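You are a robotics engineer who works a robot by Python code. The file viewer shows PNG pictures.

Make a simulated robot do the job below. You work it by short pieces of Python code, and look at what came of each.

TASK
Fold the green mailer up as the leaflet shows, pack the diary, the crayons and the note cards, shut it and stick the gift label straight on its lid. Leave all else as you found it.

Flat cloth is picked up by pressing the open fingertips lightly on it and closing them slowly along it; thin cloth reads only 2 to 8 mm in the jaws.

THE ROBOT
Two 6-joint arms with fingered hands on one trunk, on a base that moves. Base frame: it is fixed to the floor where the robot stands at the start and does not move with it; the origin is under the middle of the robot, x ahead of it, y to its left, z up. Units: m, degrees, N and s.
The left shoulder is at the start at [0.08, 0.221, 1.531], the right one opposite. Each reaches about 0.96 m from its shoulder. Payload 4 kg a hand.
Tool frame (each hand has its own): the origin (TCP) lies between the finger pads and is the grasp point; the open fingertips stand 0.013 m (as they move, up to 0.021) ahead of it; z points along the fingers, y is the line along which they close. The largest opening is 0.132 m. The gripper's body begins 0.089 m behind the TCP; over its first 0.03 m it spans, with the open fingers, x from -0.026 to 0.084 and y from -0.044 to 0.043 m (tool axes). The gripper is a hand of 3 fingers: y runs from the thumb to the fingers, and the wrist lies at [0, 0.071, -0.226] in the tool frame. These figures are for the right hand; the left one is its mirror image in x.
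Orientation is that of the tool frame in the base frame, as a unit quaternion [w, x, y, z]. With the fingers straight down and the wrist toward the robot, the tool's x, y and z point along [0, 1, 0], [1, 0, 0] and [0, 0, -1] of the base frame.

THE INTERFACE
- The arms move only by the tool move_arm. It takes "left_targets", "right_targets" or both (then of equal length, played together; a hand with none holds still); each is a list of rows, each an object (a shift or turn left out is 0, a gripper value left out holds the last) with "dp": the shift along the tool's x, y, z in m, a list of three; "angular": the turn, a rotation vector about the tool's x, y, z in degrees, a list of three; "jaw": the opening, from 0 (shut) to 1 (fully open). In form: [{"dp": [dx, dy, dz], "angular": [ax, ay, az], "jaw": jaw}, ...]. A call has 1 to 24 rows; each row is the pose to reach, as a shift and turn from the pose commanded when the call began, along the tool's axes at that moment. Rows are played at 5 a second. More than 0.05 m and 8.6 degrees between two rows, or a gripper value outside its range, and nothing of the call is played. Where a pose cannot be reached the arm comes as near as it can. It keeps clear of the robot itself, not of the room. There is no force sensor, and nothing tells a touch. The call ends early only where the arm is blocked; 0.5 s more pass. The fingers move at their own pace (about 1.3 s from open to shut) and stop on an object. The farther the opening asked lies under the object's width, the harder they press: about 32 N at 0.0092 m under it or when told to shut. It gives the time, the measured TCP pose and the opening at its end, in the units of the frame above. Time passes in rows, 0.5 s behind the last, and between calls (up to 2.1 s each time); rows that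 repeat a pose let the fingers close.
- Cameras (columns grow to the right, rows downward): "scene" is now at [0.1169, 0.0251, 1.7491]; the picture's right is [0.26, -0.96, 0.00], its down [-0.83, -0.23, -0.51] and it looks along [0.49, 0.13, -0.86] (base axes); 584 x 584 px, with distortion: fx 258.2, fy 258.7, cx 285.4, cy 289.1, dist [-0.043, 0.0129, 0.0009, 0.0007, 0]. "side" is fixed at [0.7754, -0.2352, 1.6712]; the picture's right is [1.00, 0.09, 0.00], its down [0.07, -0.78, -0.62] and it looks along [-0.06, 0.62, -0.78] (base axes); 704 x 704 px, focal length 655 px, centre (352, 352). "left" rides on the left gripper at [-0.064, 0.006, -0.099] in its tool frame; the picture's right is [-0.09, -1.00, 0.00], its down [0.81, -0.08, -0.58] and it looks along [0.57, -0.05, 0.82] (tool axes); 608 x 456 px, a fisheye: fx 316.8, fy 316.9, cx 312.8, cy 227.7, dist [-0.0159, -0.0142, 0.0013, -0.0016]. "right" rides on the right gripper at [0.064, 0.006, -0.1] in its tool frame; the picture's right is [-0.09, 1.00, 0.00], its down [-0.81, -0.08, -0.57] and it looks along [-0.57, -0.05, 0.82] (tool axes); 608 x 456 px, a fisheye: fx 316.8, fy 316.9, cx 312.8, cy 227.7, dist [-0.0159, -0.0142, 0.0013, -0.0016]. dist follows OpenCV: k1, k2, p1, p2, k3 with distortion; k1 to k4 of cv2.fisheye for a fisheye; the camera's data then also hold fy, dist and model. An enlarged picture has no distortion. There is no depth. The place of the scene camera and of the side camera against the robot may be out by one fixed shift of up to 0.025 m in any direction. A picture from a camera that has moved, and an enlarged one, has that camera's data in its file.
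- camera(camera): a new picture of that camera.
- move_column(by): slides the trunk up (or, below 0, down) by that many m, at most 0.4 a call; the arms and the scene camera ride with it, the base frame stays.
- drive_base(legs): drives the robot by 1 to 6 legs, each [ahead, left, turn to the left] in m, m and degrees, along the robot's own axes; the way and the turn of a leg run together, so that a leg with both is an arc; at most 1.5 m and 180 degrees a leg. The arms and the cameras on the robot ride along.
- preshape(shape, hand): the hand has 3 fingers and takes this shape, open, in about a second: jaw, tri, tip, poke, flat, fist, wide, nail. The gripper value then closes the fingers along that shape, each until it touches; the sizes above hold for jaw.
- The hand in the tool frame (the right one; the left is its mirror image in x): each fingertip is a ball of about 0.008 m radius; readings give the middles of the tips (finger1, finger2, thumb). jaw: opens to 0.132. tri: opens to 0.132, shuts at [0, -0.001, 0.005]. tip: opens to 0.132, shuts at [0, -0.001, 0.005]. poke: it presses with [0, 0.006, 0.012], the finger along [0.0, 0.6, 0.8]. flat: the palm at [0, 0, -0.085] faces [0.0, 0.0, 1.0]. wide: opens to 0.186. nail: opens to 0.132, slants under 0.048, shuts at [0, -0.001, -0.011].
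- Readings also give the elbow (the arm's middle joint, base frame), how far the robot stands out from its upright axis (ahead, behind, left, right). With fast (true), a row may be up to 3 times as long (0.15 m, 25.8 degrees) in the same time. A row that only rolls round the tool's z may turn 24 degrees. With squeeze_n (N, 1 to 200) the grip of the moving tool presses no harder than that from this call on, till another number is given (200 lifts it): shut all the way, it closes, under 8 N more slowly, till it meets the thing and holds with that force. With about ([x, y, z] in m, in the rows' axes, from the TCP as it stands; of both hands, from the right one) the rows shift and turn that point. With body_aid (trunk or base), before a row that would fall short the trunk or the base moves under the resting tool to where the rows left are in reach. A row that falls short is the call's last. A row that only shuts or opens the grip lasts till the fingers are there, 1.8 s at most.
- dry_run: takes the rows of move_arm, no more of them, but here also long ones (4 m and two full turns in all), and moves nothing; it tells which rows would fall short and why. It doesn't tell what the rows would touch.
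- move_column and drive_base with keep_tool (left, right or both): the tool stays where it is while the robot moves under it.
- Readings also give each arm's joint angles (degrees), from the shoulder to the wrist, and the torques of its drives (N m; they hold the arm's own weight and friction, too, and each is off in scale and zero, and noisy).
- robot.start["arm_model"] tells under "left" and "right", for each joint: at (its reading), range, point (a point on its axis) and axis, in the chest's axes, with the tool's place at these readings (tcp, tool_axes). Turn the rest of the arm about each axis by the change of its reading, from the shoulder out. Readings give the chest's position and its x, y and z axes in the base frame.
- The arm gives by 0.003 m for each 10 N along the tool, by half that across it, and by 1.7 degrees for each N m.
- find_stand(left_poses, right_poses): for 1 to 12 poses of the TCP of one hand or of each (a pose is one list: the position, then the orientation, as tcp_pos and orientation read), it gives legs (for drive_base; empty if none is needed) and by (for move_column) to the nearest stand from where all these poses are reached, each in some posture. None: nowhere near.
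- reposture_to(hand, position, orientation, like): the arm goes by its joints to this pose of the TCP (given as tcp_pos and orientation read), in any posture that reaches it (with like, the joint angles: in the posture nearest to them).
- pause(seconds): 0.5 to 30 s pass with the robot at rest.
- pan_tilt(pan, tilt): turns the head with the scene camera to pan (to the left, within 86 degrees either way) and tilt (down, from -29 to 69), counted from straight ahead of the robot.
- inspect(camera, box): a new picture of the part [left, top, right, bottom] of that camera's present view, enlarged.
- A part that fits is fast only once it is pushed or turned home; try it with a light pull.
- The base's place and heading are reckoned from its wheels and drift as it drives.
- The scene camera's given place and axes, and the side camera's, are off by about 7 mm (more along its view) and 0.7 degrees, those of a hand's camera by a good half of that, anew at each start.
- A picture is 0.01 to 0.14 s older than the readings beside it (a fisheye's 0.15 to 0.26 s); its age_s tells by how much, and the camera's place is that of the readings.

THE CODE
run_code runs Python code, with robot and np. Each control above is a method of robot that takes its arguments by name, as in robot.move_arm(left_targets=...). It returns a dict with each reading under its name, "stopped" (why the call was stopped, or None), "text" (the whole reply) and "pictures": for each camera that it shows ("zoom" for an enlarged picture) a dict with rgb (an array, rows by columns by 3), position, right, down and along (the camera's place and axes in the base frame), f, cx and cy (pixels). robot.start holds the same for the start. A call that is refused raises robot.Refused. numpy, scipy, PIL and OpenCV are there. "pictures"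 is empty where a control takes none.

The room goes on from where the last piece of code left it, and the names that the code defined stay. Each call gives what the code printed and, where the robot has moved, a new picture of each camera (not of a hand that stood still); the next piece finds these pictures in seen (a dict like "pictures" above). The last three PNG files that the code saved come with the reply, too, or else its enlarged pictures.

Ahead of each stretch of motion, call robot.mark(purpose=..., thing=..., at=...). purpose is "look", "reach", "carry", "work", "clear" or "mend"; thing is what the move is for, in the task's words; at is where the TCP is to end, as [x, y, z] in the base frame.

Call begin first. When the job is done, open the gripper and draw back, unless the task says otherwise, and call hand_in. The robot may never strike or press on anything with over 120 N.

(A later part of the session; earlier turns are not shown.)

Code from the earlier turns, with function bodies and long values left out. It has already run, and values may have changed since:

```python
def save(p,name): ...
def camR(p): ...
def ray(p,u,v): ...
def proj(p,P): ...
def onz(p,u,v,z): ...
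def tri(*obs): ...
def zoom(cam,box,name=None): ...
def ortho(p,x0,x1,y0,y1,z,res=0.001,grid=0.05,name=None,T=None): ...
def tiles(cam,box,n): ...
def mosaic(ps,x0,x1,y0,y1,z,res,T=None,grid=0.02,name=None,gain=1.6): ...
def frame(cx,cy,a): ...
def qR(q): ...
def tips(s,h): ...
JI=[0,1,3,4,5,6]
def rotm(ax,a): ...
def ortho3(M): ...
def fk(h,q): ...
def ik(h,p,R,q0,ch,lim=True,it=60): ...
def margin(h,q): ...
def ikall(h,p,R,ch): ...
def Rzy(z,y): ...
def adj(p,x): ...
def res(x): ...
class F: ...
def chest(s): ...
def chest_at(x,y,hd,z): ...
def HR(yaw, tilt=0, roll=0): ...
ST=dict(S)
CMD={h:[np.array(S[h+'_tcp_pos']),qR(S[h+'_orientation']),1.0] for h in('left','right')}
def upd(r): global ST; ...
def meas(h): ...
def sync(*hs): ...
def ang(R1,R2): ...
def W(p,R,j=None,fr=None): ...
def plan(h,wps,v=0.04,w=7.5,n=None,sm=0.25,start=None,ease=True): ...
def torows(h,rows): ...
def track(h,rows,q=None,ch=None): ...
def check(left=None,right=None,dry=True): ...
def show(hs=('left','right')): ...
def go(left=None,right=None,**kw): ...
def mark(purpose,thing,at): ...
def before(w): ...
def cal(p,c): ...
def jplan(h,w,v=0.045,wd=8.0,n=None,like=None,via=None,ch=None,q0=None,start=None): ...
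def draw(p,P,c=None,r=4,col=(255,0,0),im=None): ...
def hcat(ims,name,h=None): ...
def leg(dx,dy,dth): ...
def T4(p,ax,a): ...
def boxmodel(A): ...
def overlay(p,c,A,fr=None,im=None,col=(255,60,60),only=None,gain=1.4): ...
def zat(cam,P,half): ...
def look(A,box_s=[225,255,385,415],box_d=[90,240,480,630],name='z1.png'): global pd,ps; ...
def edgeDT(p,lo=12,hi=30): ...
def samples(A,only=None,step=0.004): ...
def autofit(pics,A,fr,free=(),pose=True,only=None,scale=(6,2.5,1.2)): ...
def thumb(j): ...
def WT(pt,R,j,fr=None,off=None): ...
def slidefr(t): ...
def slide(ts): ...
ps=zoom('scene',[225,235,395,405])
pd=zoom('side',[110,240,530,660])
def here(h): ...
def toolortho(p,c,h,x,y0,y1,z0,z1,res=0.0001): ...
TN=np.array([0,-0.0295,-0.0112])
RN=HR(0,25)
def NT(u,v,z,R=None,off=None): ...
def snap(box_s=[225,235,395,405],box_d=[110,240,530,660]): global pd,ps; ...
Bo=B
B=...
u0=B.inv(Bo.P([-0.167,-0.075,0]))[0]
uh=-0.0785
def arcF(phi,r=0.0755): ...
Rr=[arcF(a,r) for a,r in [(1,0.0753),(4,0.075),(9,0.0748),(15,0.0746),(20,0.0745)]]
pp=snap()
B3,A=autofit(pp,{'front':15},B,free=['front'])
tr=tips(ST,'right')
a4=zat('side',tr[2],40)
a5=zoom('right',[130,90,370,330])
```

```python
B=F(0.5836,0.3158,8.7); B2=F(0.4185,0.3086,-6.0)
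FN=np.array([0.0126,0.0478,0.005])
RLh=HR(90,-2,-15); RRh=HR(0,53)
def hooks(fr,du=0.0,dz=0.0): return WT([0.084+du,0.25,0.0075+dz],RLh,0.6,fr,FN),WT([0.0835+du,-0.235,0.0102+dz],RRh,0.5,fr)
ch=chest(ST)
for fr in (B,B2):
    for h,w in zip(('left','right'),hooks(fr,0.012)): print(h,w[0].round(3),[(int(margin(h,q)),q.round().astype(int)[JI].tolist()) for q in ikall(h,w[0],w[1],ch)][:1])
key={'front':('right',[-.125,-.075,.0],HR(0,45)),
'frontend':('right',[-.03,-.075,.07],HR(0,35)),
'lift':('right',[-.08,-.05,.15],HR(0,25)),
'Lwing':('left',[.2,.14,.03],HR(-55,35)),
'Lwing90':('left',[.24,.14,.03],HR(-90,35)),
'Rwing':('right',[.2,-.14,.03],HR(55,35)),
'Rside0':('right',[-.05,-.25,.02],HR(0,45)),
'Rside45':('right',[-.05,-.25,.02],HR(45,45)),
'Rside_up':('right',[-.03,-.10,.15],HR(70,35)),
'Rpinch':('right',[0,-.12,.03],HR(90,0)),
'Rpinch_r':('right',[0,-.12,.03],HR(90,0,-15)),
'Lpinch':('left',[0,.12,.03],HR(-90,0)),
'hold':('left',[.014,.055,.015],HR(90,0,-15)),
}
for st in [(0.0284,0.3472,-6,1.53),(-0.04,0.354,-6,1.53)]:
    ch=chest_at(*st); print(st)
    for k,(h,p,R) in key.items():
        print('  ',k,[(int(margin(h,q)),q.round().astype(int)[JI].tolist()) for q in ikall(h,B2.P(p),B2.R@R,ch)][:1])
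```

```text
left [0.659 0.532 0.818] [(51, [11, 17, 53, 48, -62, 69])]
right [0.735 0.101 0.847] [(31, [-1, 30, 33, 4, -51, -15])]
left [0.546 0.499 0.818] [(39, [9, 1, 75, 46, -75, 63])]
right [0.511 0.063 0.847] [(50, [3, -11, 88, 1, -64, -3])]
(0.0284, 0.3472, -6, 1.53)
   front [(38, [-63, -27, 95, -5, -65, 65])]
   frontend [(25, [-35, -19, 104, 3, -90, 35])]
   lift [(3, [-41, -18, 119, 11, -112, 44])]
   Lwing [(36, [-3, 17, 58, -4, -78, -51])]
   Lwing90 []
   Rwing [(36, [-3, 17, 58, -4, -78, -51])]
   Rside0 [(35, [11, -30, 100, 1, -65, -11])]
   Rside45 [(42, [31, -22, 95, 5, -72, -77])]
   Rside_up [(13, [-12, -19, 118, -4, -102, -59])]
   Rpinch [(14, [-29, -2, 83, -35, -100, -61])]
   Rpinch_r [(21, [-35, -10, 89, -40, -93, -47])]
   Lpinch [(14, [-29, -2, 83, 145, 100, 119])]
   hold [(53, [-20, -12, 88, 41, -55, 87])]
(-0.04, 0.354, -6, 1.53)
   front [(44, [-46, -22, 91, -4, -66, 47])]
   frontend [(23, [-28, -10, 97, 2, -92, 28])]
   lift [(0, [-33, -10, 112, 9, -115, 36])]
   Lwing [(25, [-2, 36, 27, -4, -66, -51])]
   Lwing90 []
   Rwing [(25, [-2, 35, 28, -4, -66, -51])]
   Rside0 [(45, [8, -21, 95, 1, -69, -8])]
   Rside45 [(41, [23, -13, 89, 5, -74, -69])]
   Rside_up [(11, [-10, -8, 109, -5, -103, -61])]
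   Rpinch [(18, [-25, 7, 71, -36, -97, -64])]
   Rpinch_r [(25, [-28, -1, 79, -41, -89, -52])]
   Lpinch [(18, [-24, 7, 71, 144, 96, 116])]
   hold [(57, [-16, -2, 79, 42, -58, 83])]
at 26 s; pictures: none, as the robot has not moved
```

```python
pl,Rl=here('left')
h1=hooks(B,0.012,0.028); h2=hooks(B,0.011,0.008); h3=hooks(B,0.009,0.0)
Rr=plan('right',[WT([-0.05,-0.17,0.05],HR(0,42),0.45),h1[1]],v=0.042)
Lr=plan('left',[W(pl+[0.003,0.008,0.028],Rl),h1[0]],n=len(Rr))
Lr+=[h2[0],h3[0]]; Rr+=[h2[1],h3[1]]; check(Lr,Rr,dry=False)
mark('reach','green mailer',Rr[-1][0]); r=go(Lr,Rr); print(ST['right_fingertips'],ST['left_fingertips'])
tr=tips(ST,'right'); tl=tips(ST,'left'); a4=zat('side',tr[2],45); a5=zat('side',tl[1],45); a6=zoom('right',[80,90,320,330])
hcat([draw(a5,tl,'side',0.008,im=overlay(a5,'side',{})),draw(a4,tr,'side',0.009,im=overlay(a4,'side',{})),draw(a6,tr,'right',0.009,im=overlay(a6,'right',{}))],'z1.png',h=500)
```

```text
left 11 rows; min margin 48 err 0.0 min elbow 54.0 max step 5.0 end [ 11.  17.  54.  48. -63.  69.]
right 11 rows; min margin 18 err 0.0 min elbow 35.0 max step 10.0 end [ -1.  29.  35.   4. -52. -15.]
left B [107.7 205.4  18.7] err(mm,B) [3.8 2.9 1.4] ang 0.34 open 0.0797 q [ 11.  17.  54.  47. -63.  68.] tq [ 1.1 12.7  7.3  0.4  0.   0.2]
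   tips B [[121.5, 252.1, 13.6], [97.5, 252.7, 8.7], [108.4, 156.1, 17.3]]
right B [ 115.  -233.2   45.6] err(mm,B) [ 0.6  1.8 -0.2] ang 0.22 open 0.0651 q [ -1.  30.  35.   4. -52. -15.] tq [-0.4 17.2  7.8 -0.2  0.3 -0.1]
   tips B [[140.2, -221.6, 78.0], [141.2, -244.9, 78.2], [89.3, -232.7, 12.6]]
[[0.0116, 0.041, 0.0005], [-0.0117, 0.0418, 0.0012], [0.0004, -0.0418, -0.0005]] [[-0.0123, 0.0469, 0.0069], [0.0121, 0.0476, 0.0055], [0.0, -0.0492, 0.0031]]
at 29 s; pictures: scene, right, left, side, z1.png
```

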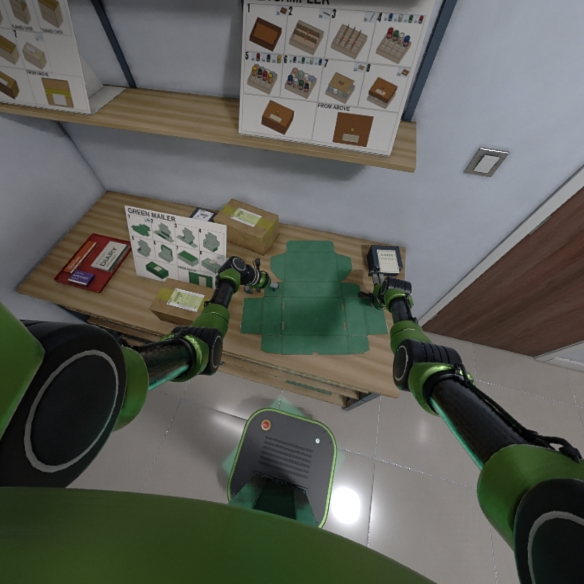

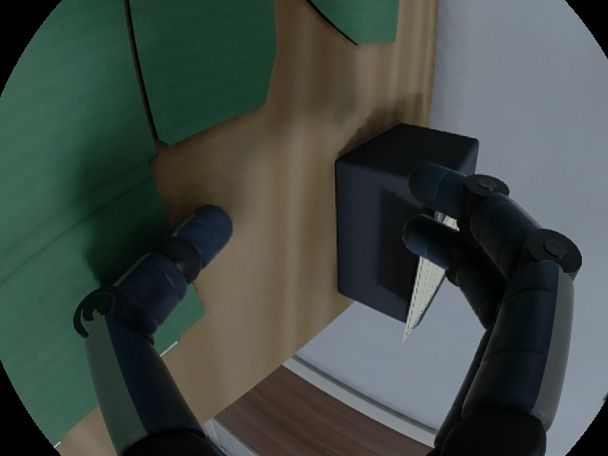

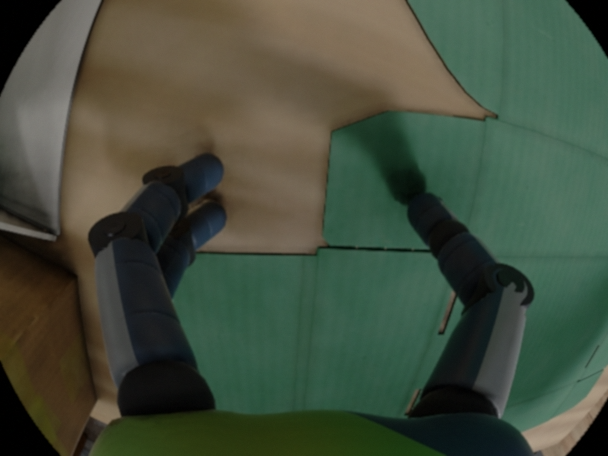

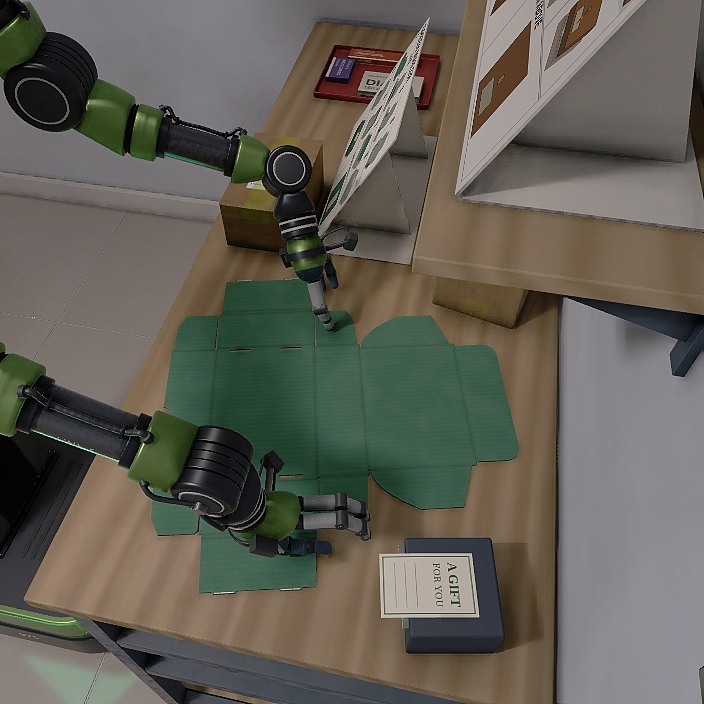

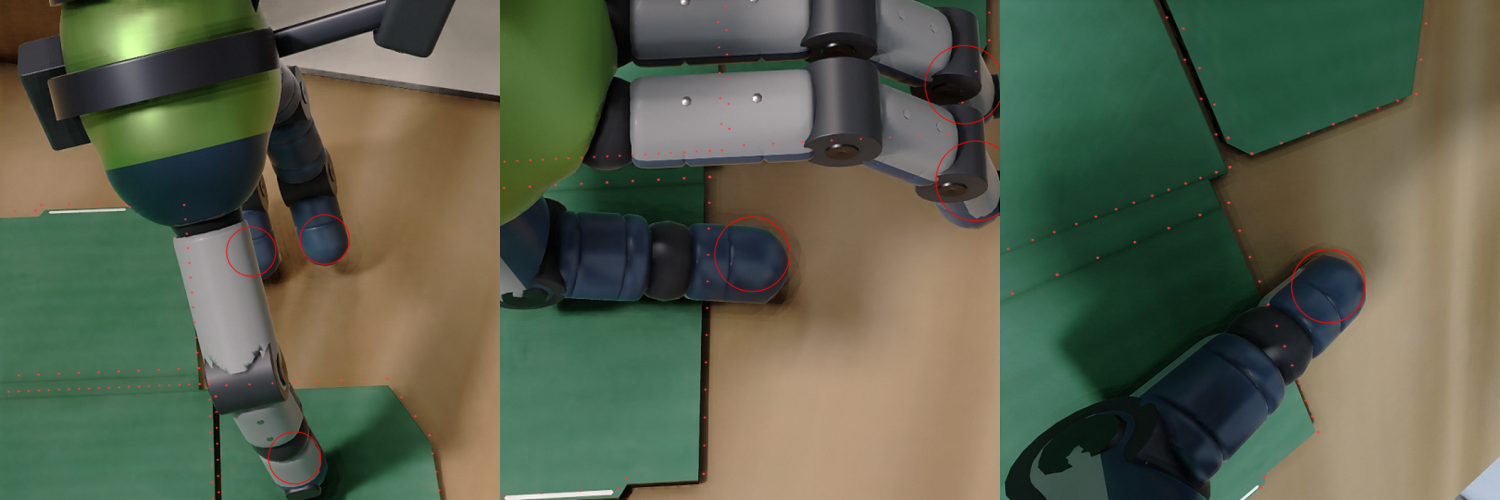

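```python
B1=B
def slidefr(t): return F(*(B1.o[:2]+(B2.o[:2]-B1.o[:2])*t),B1.a+(B2.a-B1.a)*t)
def hooks2(t,du=0.0,tilt=None,j=0.7):
    fr=slidefr(t); tilt=52-10*min(1,t/0.35) if tilt is None else tilt
    return WT([0.0835+du,0.25,0.0068],RLh,None,fr,FN),WT([0.0835+du,-0.235,0.0098],HR(0,tilt),j,fr)
hs=[hooks2(0,0.006,j=0.6),hooks2(0,0.003),hooks2(0,0.0)]+[hooks2(t) for t in (0.025,0.07,0.13,0.2,0.27,0.32,0.34)]
Lr=[h[0] for h in hs]; Rr=[h[1] for h in hs]; check(Lr,Rr,dry=False)
mark('carry','green mailer',hooks2(1)[1][0]); B=slidefr(0.34); r=go(Lr,Rr); print(ST['right_fingertips'])
pp=snap(); Bm,_=autofit(pp,{},B,scale=(12,5,2,1.2)); print('aim',B.o,B.a); hcat([overlay(p,c,{},Bm) for p,c in pp],'z1.png',h=600)
```

```text
left 10 rows; min margin 47 err 0.0 min elbow 55.0 max step 2.0 end [ 11.   9.  65.  47. -68.  68.]
right 10 rows; min margin 35 err 0.0 min elbow 37.0 max step 4.0 end [ -1.  19.  58.   0. -74.  -9.]
left B [ 96.7 206.9  18.4] err(mm,B) [2.3 4.4 1.8] ang 0.6 open 0.0799 q [ 11.   9.  65.  47. -68.  67.] tq [ 1.8  8.8  5.7  0.6 -0.4  0.5]
   tips B [[110.5, 253.7, 13.4], [86.6, 254.2, 8.2], [97.4, 157.7, 17.1]]
right B [ 122.4 -233.3   51.8] err(mm,B) [1.2 1.7 2.3] ang 0.23 open 0.0919 q [ -1.  19.  57.   0. -74.  -9.] tq [-0.2 11.   5.6 -0.4 -0.4  0. ]
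   tips B [[165.9, -221.0, 85.4], [165.8, -245.1, 84.4], [85.5, -233.8, 12.4]]
[[0.0122, 0.0548, 0.0044], [-0.0119, 0.054, 0.0051], [-0.0003, -0.0538, 0.0043]]
fit [0.5502 0.3124 0.8012] 6.67 {} inl 0.48
aim [0.527466 0.313352 0.8012  ] 3.701999999999999
at 32 s; pictures: scene, right, left, side, z1.png
```

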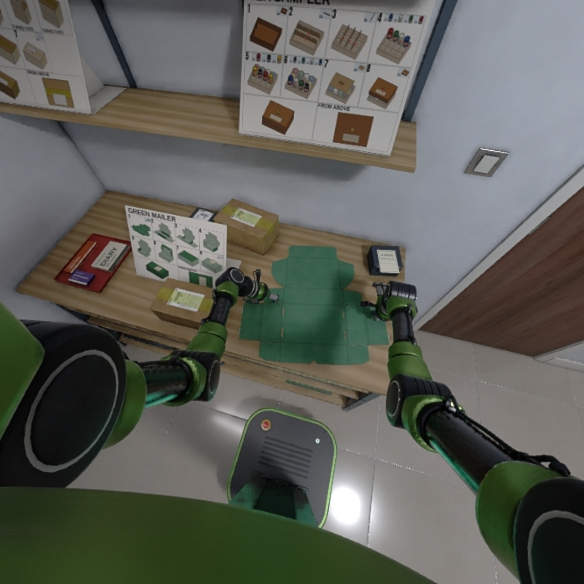

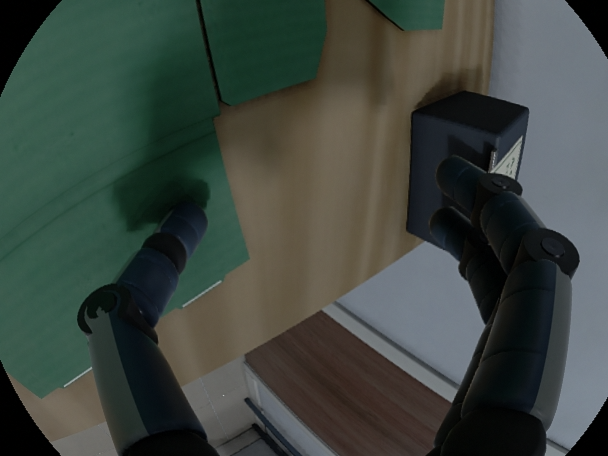

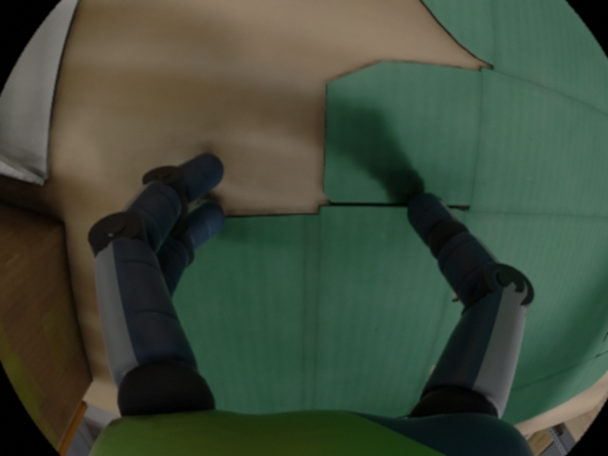

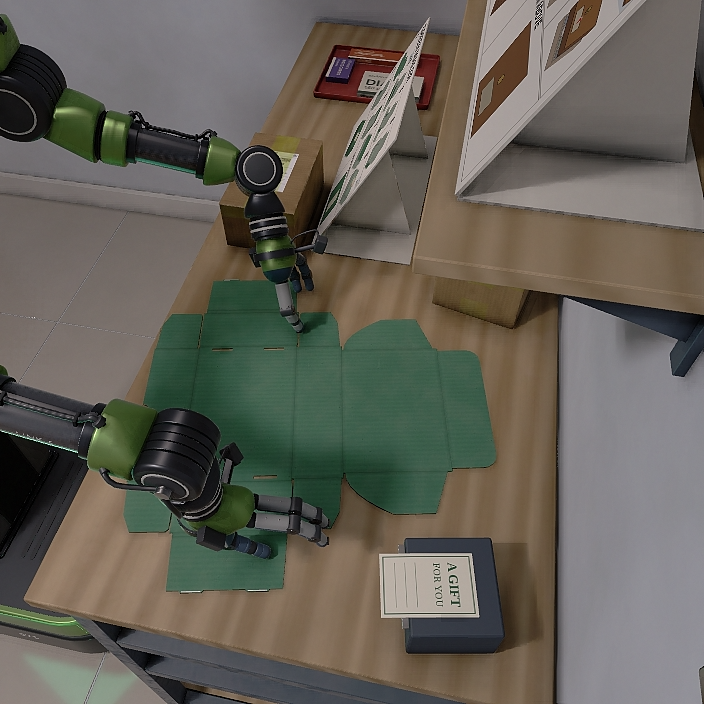

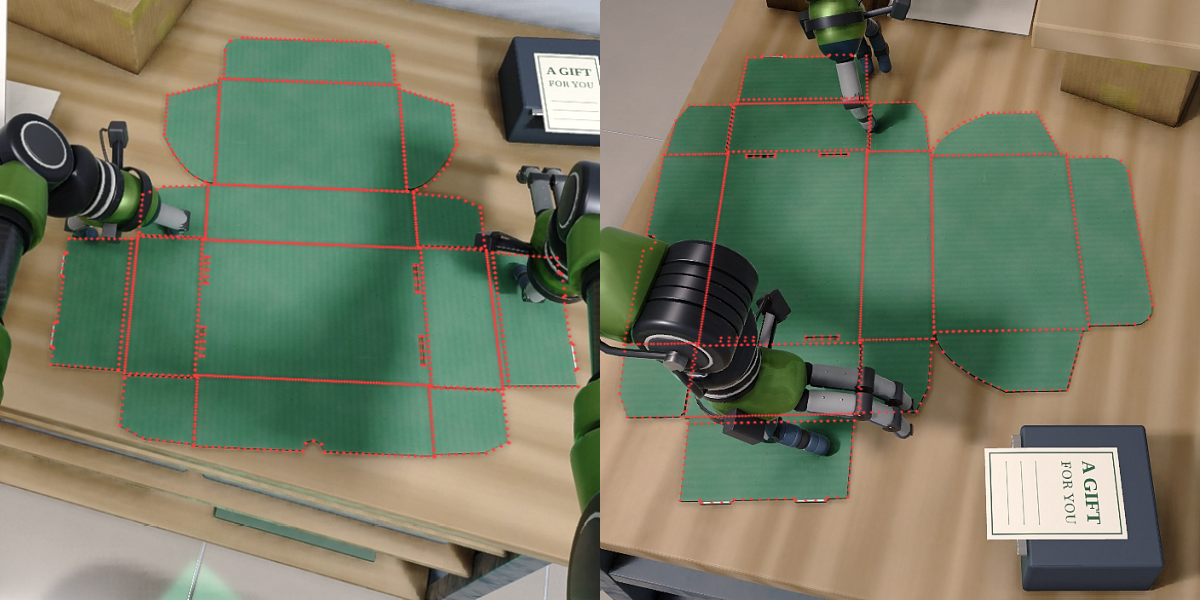

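```python
B=Bm; show()
tr=tips(ST,'right'); tl=tips(ST,'left'); a4=zat('side',tr[2],25); a5=zat('side',tl[1],30); a6=zoom('left',[150,150,290,290]); a7=zat('scene',tl[1],22)
hcat([draw(a5,tl,'side',0.008,im=overlay(a5,'side',{})),draw(a7,tl,'scene',0.008,im=overlay(a7,'scene',{})),draw(a6,tl,'left',0.008,im=overlay(a6,'left',{})),draw(a4,tr,'side',0.009,im=overlay(a4,'side',{}))],'z1.png',h=480)
```

```text
left B [ 84.8 205.2  18.4] err(mm,B) [2.5 4.3 1.8] ang 0.6 open 0.0799 q [ 11.   9.  65.  47. -68.  67.] tq [ 1.8  8.8  5.7  0.6 -0.4  0.5]
   tips B [[101.1, 251.2, 13.4], [77.2, 253.0, 8.2], [83.0, 156.0, 17.1]]
right B [  87.7 -235.8   51.8] err(mm,B) [1.3 1.6 2.3] ang 0.23 open 0.0919 q [ -1.  19.  57.   0. -74.  -9.] tq [-0.2 11.   5.6 -0.4 -0.4  0. ]
   tips B [[131.8, -225.7, 85.4], [130.4, -249.8, 84.4], [50.8, -234.4, 12.4]]
at 32 s; pictures: z1.png
```

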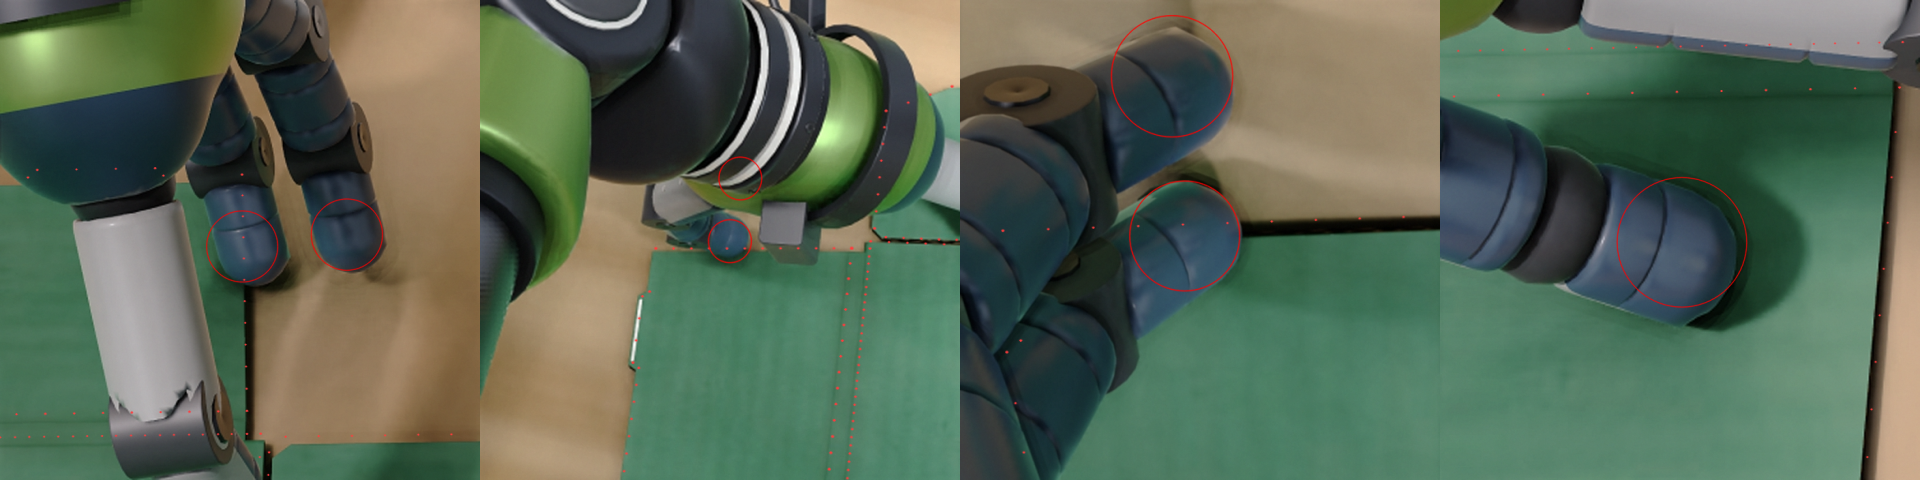

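```python
B1=B
def hooks2(t,du=0.0,dz=0.0,tilt=None):
    fr=slidefr(t); tilt=40-14*min(1,t/0.5) if tilt is None else tilt
    return WT([0.0765,0.25,0.0066],RLh,None,fr,FN),WT([0.082+du,-0.235,0.0085+dz],HR(0,tilt),None,fr)
Rr=[hooks2(0,-0.028,0.012,42)[1],hooks2(0,-0.005,0.015,41)[1],hooks2(0,0.009,0.009)[1],hooks2(0,0.010,0.0)[1],hooks2(0,0.006,0.0)[1],hooks2(0,0.0,0.0)[1]]
hs=[hooks2(t) for t in (0.03,0.09,0.16,0.23,0.30,0.35,0.37)]
Lr=[CMD['left'][:2]+[None]]*len(Rr)+[h[0] for h in hs]; Rr+=[h[1] for h in hs]; check(Lr,Rr,dry=False)
if min(e for q,e in track('right',Rr))<1e-3 and min(q[3] for q,e in track('right',Rr))>22:
    mark('mend','green mailer',hooks2(1)[1][0]); B=slidefr(0.37); r=go(Lr,Rr)
    pp=snap([225,245,395,415],[70,240,490,660]); Bm,_=autofit(pp,{},B,scale=(12,5,2,1.2)); print('aim',B.o,B.a)
    hcat([overlay(p,c,{},Bm) for p,c in pp],'z1.png',h=500)
```

```text
Traceback (most recent call last):
  File "code41", line 6, in <module>
    Rr=[hooks2(0,-0.028,0.012,42)[1],hooks2(0,-0.005,0.015,41)[1],hooks2(0,0.009,0.009)[1],hooks2(0,0.010,0.0)[1],hooks2(0,0.006,0.0)[1],hooks2(0,0.0,0.0)[1]]
        ~~~~~~^^^^^^^^^^^^^^^^^^^
  File "code41", line 5, in hooks2
    return WT([0.0765,0.25,0.0066],RLh,None,fr,FN),WT([0.082+du,-0.235,0.0085+dz],HR(0,tilt),None,fr)
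                                                   ~~^^^^^^^^^^^^^^^^^^^^^^^^^^^^^^^^^^^^^^^^^^^^^^^^
  File "code30", line 4, in WT
    off=thumb(j) if off is None else off
        ~~~~~^^^
  File "code30", line 2, in thumb
    def thumb(j): return np.array([0,-(0.0088+0.0655*j),0.004])
                                              ~~~~~~^~
TypeError: unsupported operand type(s) for *: 'float' and 'NoneType'
at 32 s; pictures: none, as the robot has not moved
```

```python
def hooks2(t,du=0.0,dz=0.0,tilt=None):
    fr=slidefr(t); tilt=40-14*min(1,t/0.5) if tilt is None else tilt
    return WT([0.0755,0.249,0.0066],RLh,None,fr,FN),WT([0.082+du,-0.235,0.0085+dz],HR(0,tilt),None,fr,thumb(0.7))
Rr=[hooks2(0,-0.028,0.012,42)[1],hooks2(0,-0.005,0.015,41)[1],hooks2(0,0.009,0.009)[1],hooks2(0,0.010,0.0)[1],hooks2(0,0.006,0.0)[1],hooks2(0,0.0,0.0)[1]]
hs=[hooks2(t) for t in (0.03,0.09,0.16,0.23,0.30,0.35,0.37)]
Lr=[CMD['left'][:2]+[None]]*len(Rr)+[h[0] for h in hs]; Rr+=[h[1] for h in hs]; check(Lr,Rr,dry=False)
if max(e for q,e in track('right',Rr))<1e-3 and min(q[3] for q,e in track('right',Rr))>22:
    mark('mend','green mailer',hooks2(1)[1][0]); B=slidefr(0.37); r=go(Lr,Rr)
    pp=snap([225,245,395,415],[70,240,490,660]); Bm,_=autofit(pp,{},B,scale=(12,5,2,1.2)); print('aim',B.o,B.a)
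    hcat([overlay(p,c,{},Bm) for p,c in pp],'z1.png',h=500)
```

```text
left 13 rows; min margin 45 err 0.0 min elbow 65.0 max step 2.0 end [ 10.   4.  71.  46. -70.  68.]
right 13 rows; min margin 30 err 0.0 min elbow 38.0 max step 9.0 end [ -1.  23.  52.  -1. -85.  -7.]
left B [ 89.3 203.7  18.3] err(mm,B) [3.  2.2 1.9] ang 0.54 open 0.0792 q [ 11.   5.  70.  46. -70.  67.] tq [ 2.1  7.2  6.1  0.5 -0.5  0.5]
   tips B [[103.4, 250.4, 13.3], [79.5, 250.4, 9.0], [89.8, 154.5, 17.0]]
right B [ 128.1 -234.    40.6] err(mm,B) [0.6 1.  1.6] ang 0.46 open 0.0914 q [ -1.  23.  52.  -2. -85.  -6.] tq [-0.9 15.   6.9 -0.3 -0.2  0. ]
   tips B [[178.1, -221.7, 63.5], [177.7, -245.8, 62.7], [80.9, -234.6, 9.6]]
fit [0.5011 0.3116 0.8012] 1.66 {} inl 0.51
aim [0.5014638  0.31099706 0.8012    ] 1.9837040591607389
at 35 s; pictures: scene, right, left, side, z1.png
```

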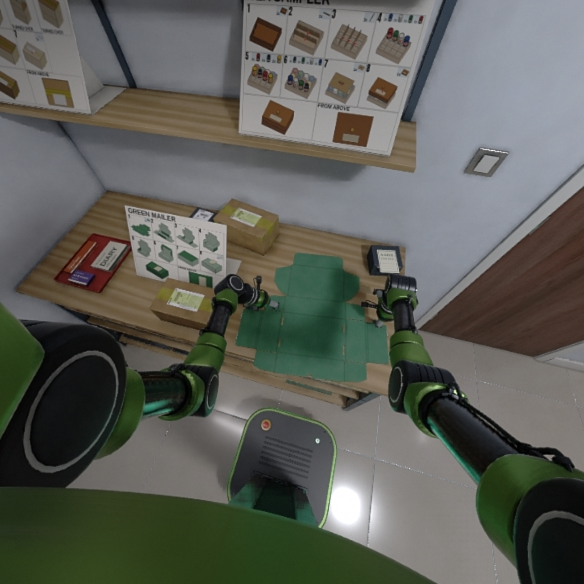

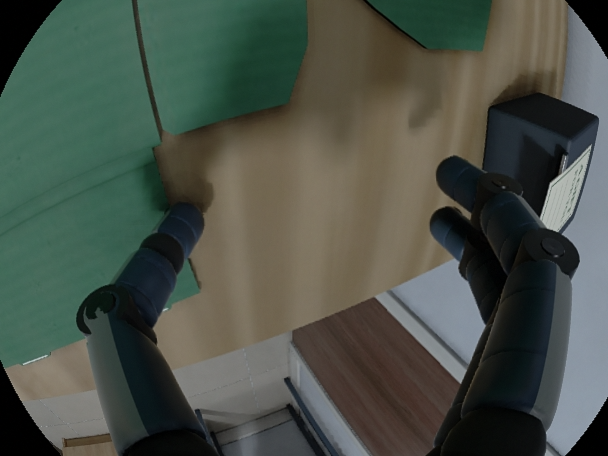

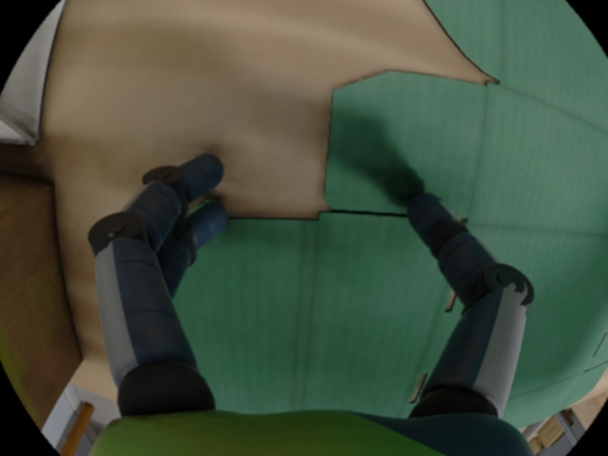

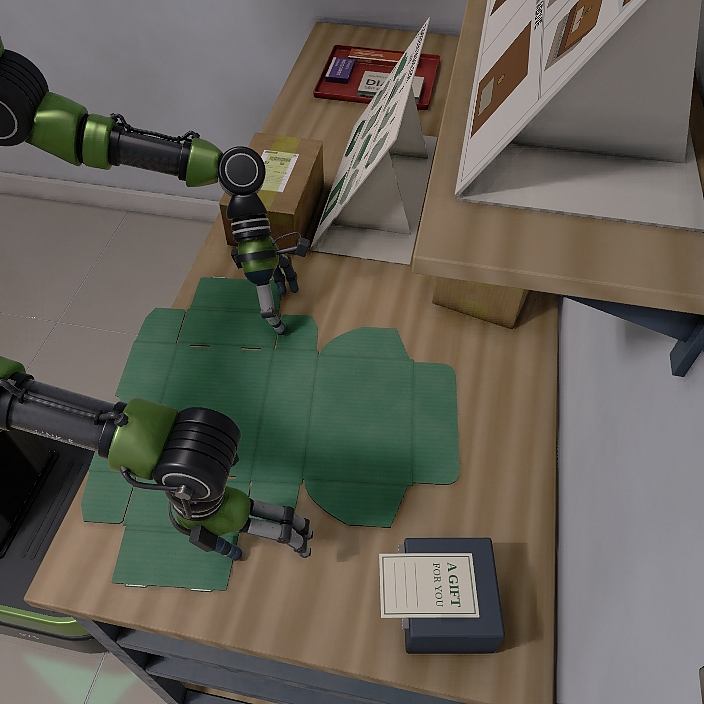

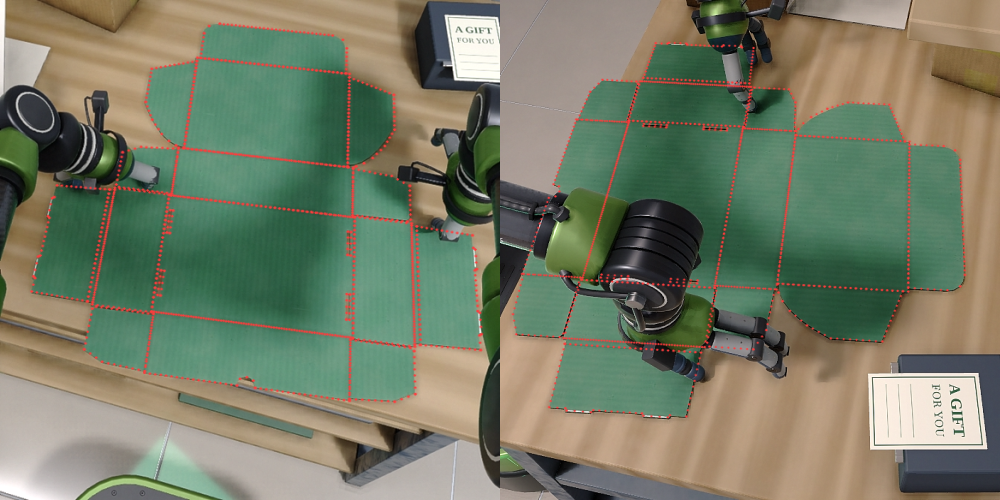

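```python
hs=[hooks2(t) for t in (0.40,0.47,0.56,0.65,0.74,0.83,0.91,0.97,1.0)]
Lr=[h[0] for h in hs]; Rr=[h[1] for h in hs]; check(Lr,Rr,dry=False)
mark('carry','green mailer',hooks2(1)[1][0]); B=slidefr(1); r=go(Lr,Rr)
pp=snap([215,255,395,435],[20,230,440,650]); Bm,_=autofit(pp,{},B,scale=(12,5,2,1.2)); print('aim',B.o,B.a)
hcat([overlay(p,c,{},Bm) for p,c in pp],'z1.png',h=600)
```

```text
left 9 rows; min margin 39 err 0.0 min elbow 71.0 max step 1.0 end [ 10.  -3.  79.  46. -76.  63.]
right 9 rows; min margin 19 err 0.0 min elbow 53.0 max step 5.0 end [  2.   5.  77.  -1. -96.  -2.]
left B [ 87.  203.8  17.7] err(mm,B) [0.6 2.3 1.3] ang 0.34 open 0.08 q [ 10.  -2.  78.  45. -76.  63.] tq [ 0.6  4.5  5.2  0.6 -0.7  0.5]
   tips B [[100.8, 250.6, 12.8], [76.5, 251.8, 8.2], [87.7, 154.5, 16.2]]
right B [ 129.2 -234.3   39.1] err(mm,B) [-0.2  0.7  3. ] ang 0.26 open 0.0929 q [  2.   5.  77.  -0. -96.  -2.] tq [-0.9 10.2  7.1 -0.2 -0.2 -0.1]
   tips B [[180.3, -221.9, 59.3], [179.9, -246.0, 58.3], [81.3, -234.0, 11.6]]
fit [0.4189 0.3146 0.8012] -6.07 {} inl 0.49
aim [0.4185 0.3086 0.8012] -6.0
at 38 s; pictures: scene, right, left, side, z1.png
```

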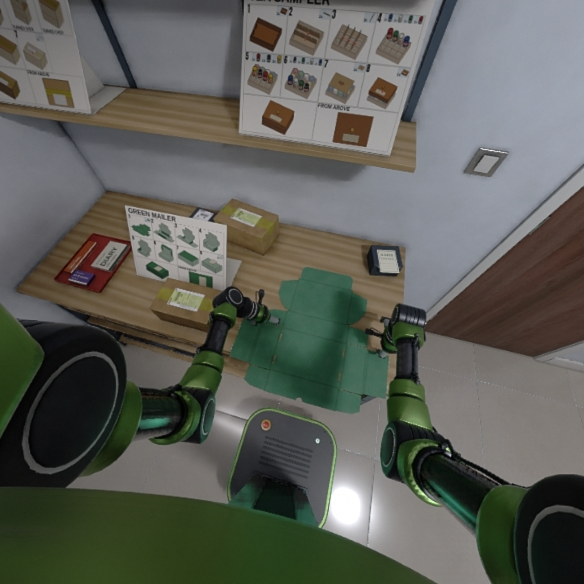

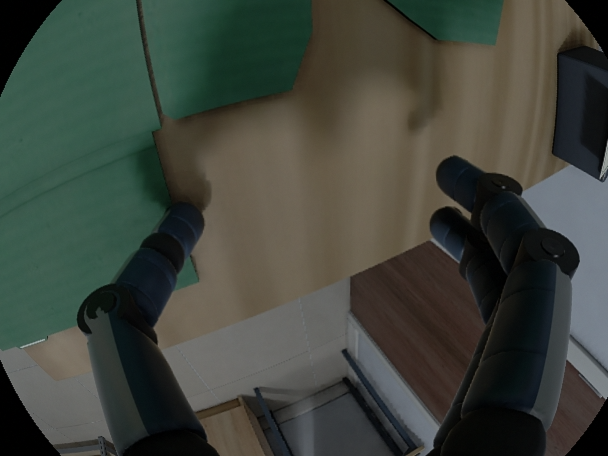

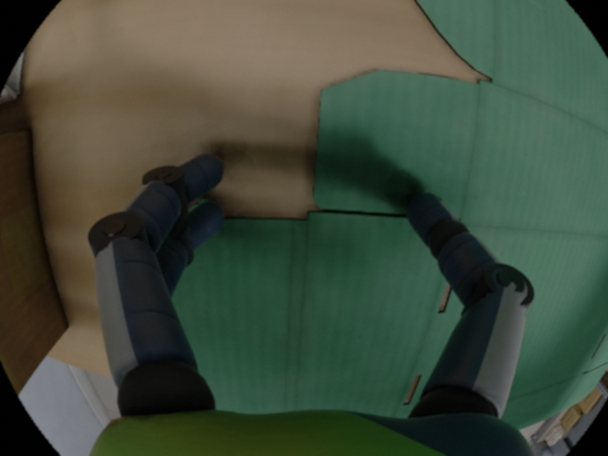

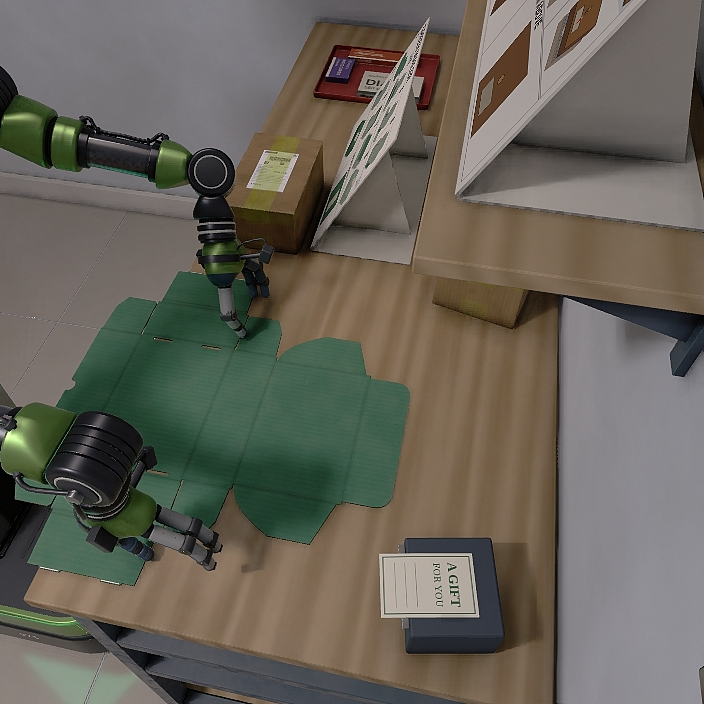

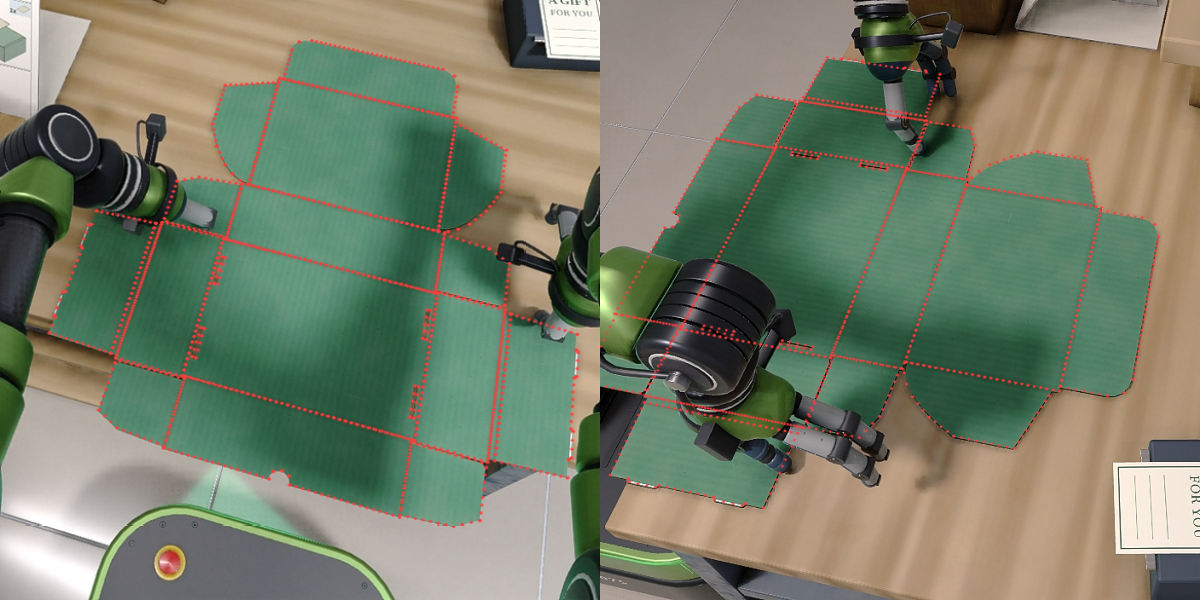

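```python
B=Bm
RH=rotm([1,0,0],np.radians(3.0))@HR(90,0,-15)
TN=np.array([0,-0.0295,-0.012])
def wallpt(phi,rho,sgn=-1,hinge=0.0815,off=0.0104):
    a=np.radians(phi); return np.array([sgn*(hinge+rho*np.cos(a)+off*np.sin(a)),0.0013+rho*np.sin(a)-off*np.cos(a)])
def frontpose(phi,rho=0.058,v=-0.08):
    u,z=wallpt(phi,rho); return NT(u,v,z,HR(0,48-13*np.clip(phi/90,0,1)))
pl,Rl=here('left'); pr,Rr_=here('right')
Rr=plan('right',[W(pr+[0.002,0,0.02],Rr_),WT([-0.06,-0.16,0.045],HR(0,36),0.45),WT([-0.172,-0.09,0.035],HR(0,46),0.3,off=TN),NT(-0.185,-0.08,0.0,HR(0,48)),NT(-0.172,-0.08,-0.016,HR(0,48)),NT(-0.146,-0.08,-0.017,HR(0,48))],v=0.04,sm=0.4)
Lr=plan('left',[W(pl+[0.003,0,0.022],Rl),W([0.016,0.06,0.04],RH),W([0.014,0.055,0.024],RH)],n=9)
Lr=[[p,R,None] for p,R,j in Lr]+[W([0.014,0.055,z],RH) for z in (0.017,0.0135,0.0125)]
print(np.array([B.inv(p+R@TN) for p,R,j in Rr]).round(3)); check(Lr,Rr,dry=False)
mark('reach','front wall of the green mailer',Rr[-1][0]); r=go(Lr,Rr); print(ST['right_fingertips'])
```

```text
[[ 0.098 -0.24   0.046]
 [ 0.073 -0.227  0.055]
 [ 0.037 -0.21   0.057]
 [ 0.002 -0.192  0.059]
 [-0.034 -0.174  0.061]
 [-0.068 -0.156  0.061]
 [-0.101 -0.135  0.053]
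 [-0.134 -0.114  0.045]
 [-0.166 -0.094  0.035]
 [-0.181 -0.082  0.004]
 [-0.16  -0.08  -0.016]
 [-0.146 -0.08  -0.017]]
left 12 rows; min margin 37 err 0.0 min elbow 80.0 max step 6.0 end [-21. -12.  88.  37. -55.  89.]
right 12 rows; min margin 16 err 0.0 min elbow 79.0 max step 19.0 end [-64. -26.  93.  -8. -63.  67.]
left B [14.1 56.8 17.2] err(mm,B) [0.1 1.8 4.7] ang 0.81 open 0.0772 q [-20. -12.  88.  38. -56.  87.] tq [ 1.3  2.1  2.6 -0.1 -0.2  0.2]
   tips B [[27.9, 103.8, 15.5], [3.0, 103.8, 10.7], [14.5, 8.7, 11.0]]
right B [-118.7  -80.2    0.2] err(mm,B) [-1.4 -0.2  3.3] ang 0.07 open 0.0387 q [-64. -26.  92.  -8. -63.  68.] tq [-0.3 -1.2  7.2 -0.5  0.2 -0. ]
   tips B [[-108.6, -67.9, 28.4], [-107.8, -92.3, 28.4], [-148.0, -79.7, -13.5]]
[[0.0123, 0.0278, -0.0113], [-0.0121, 0.0283, -0.0107], [0.0005, -0.0298, -0.0126]]
at 41 s; pictures: scene, right, left, side
```

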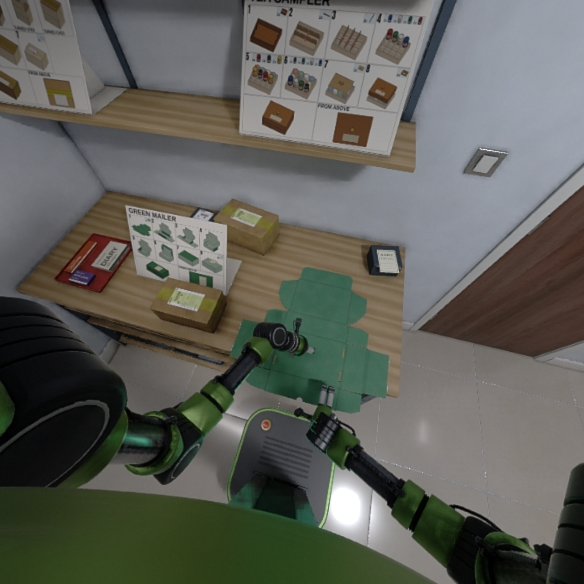

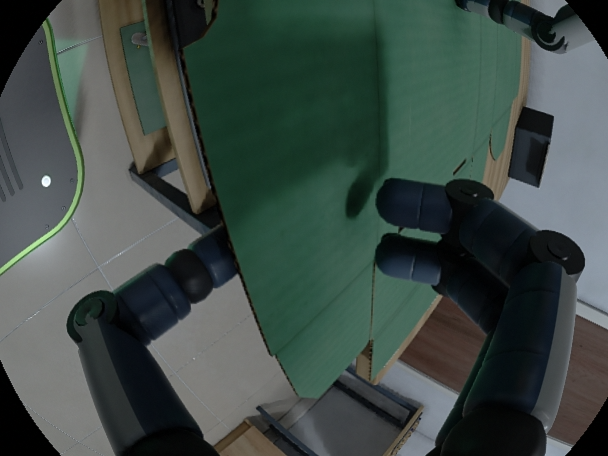

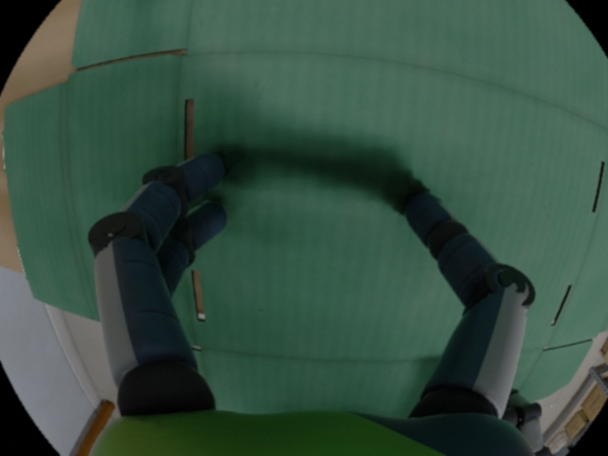

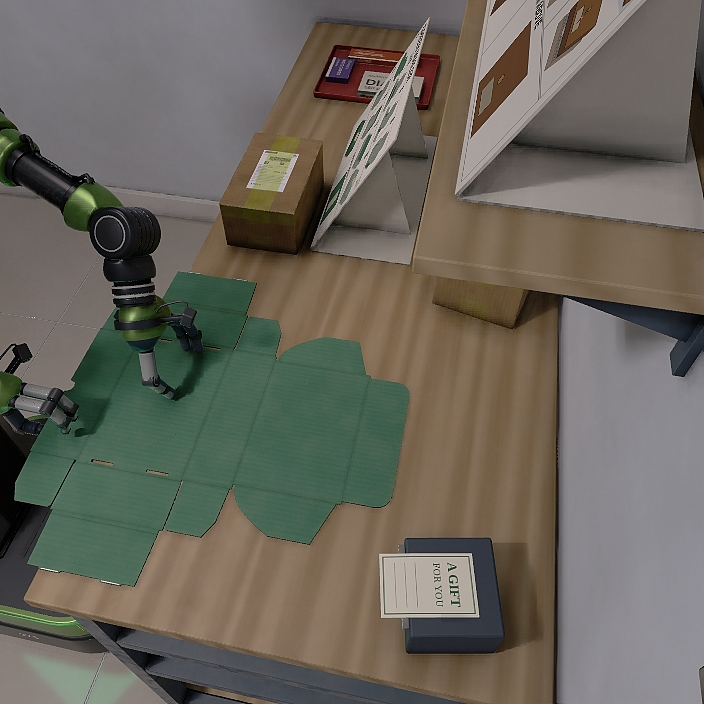

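```python
Rr=[frontpose(a) for a in (0,8,20,34,48,62,76,89,100,107,110,110,104,92,80,70,66)]; check(None,Rr,dry=False)
mark('work','front wall of the green mailer',frontpose(110)[0]); r=go(None,Rr); show(['left'])
BS=[215,255,395,435]; BD=[0,230,420,650]
def views(A,fr=None,extra=(),h=600,only=None):
    pp=snap(BS,BD)+[(robot.camera(camera=c)['pictures'][c],c) for c in extra]
    hcat([overlay(p,c,A,fr,only=only) for p,c in pp],'z1.png',h=h); return pp
pp=snap(BS,BD)+[(r['pictures']['right'],'right')]
for a0 in (70,85,100): Bm,A=autofit(pp,{'front':a0},B,free=['front'])
```

```text
right 17 rows; min margin 26 err 0.0 min elbow 94.0 max step 4.0 end [-46. -26. 106.   1. -82.  46.]
right B [-84.9 -79.3  60.3] err(mm,B) [-0.9  0.7  1.3] ang 0.19 open 0.0401 q [-46. -25. 106.   1. -82.  46.] tq [-1.   1.4  8.4 -0.6  0.4  0. ]
   tips B [[-70.3, -66.9, 86.4], [-69.5, -91.3, 86.3], [-116.1, -78.9, 51.6]]
left B [15.9 54.9 17.6] err(mm,B) [ 1.9 -0.1  5.1] ang 1.29 open 0.0803 q [-20. -12.  88.  39. -56.  87.] tq [ 2.1 -1.   1.1 -0.6 -0.8  0.5]
   tips B [[29.6, 101.9, 15.6], [5.3, 103.5, 10.9], [17.1, 6.2, 12.0]]
Traceback (most recent call last):
  File "code45", line 8, in <module>
    pp=snap(BS,BD)+[(r['pictures']['right'],'right')]
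                     ~~~~~~~~~~~~~^^^^^^^^^
KeyError: 'right'
at 46 s; pictures: scene, right, left, side, 161_zoom.png, 162_zoom.png
```

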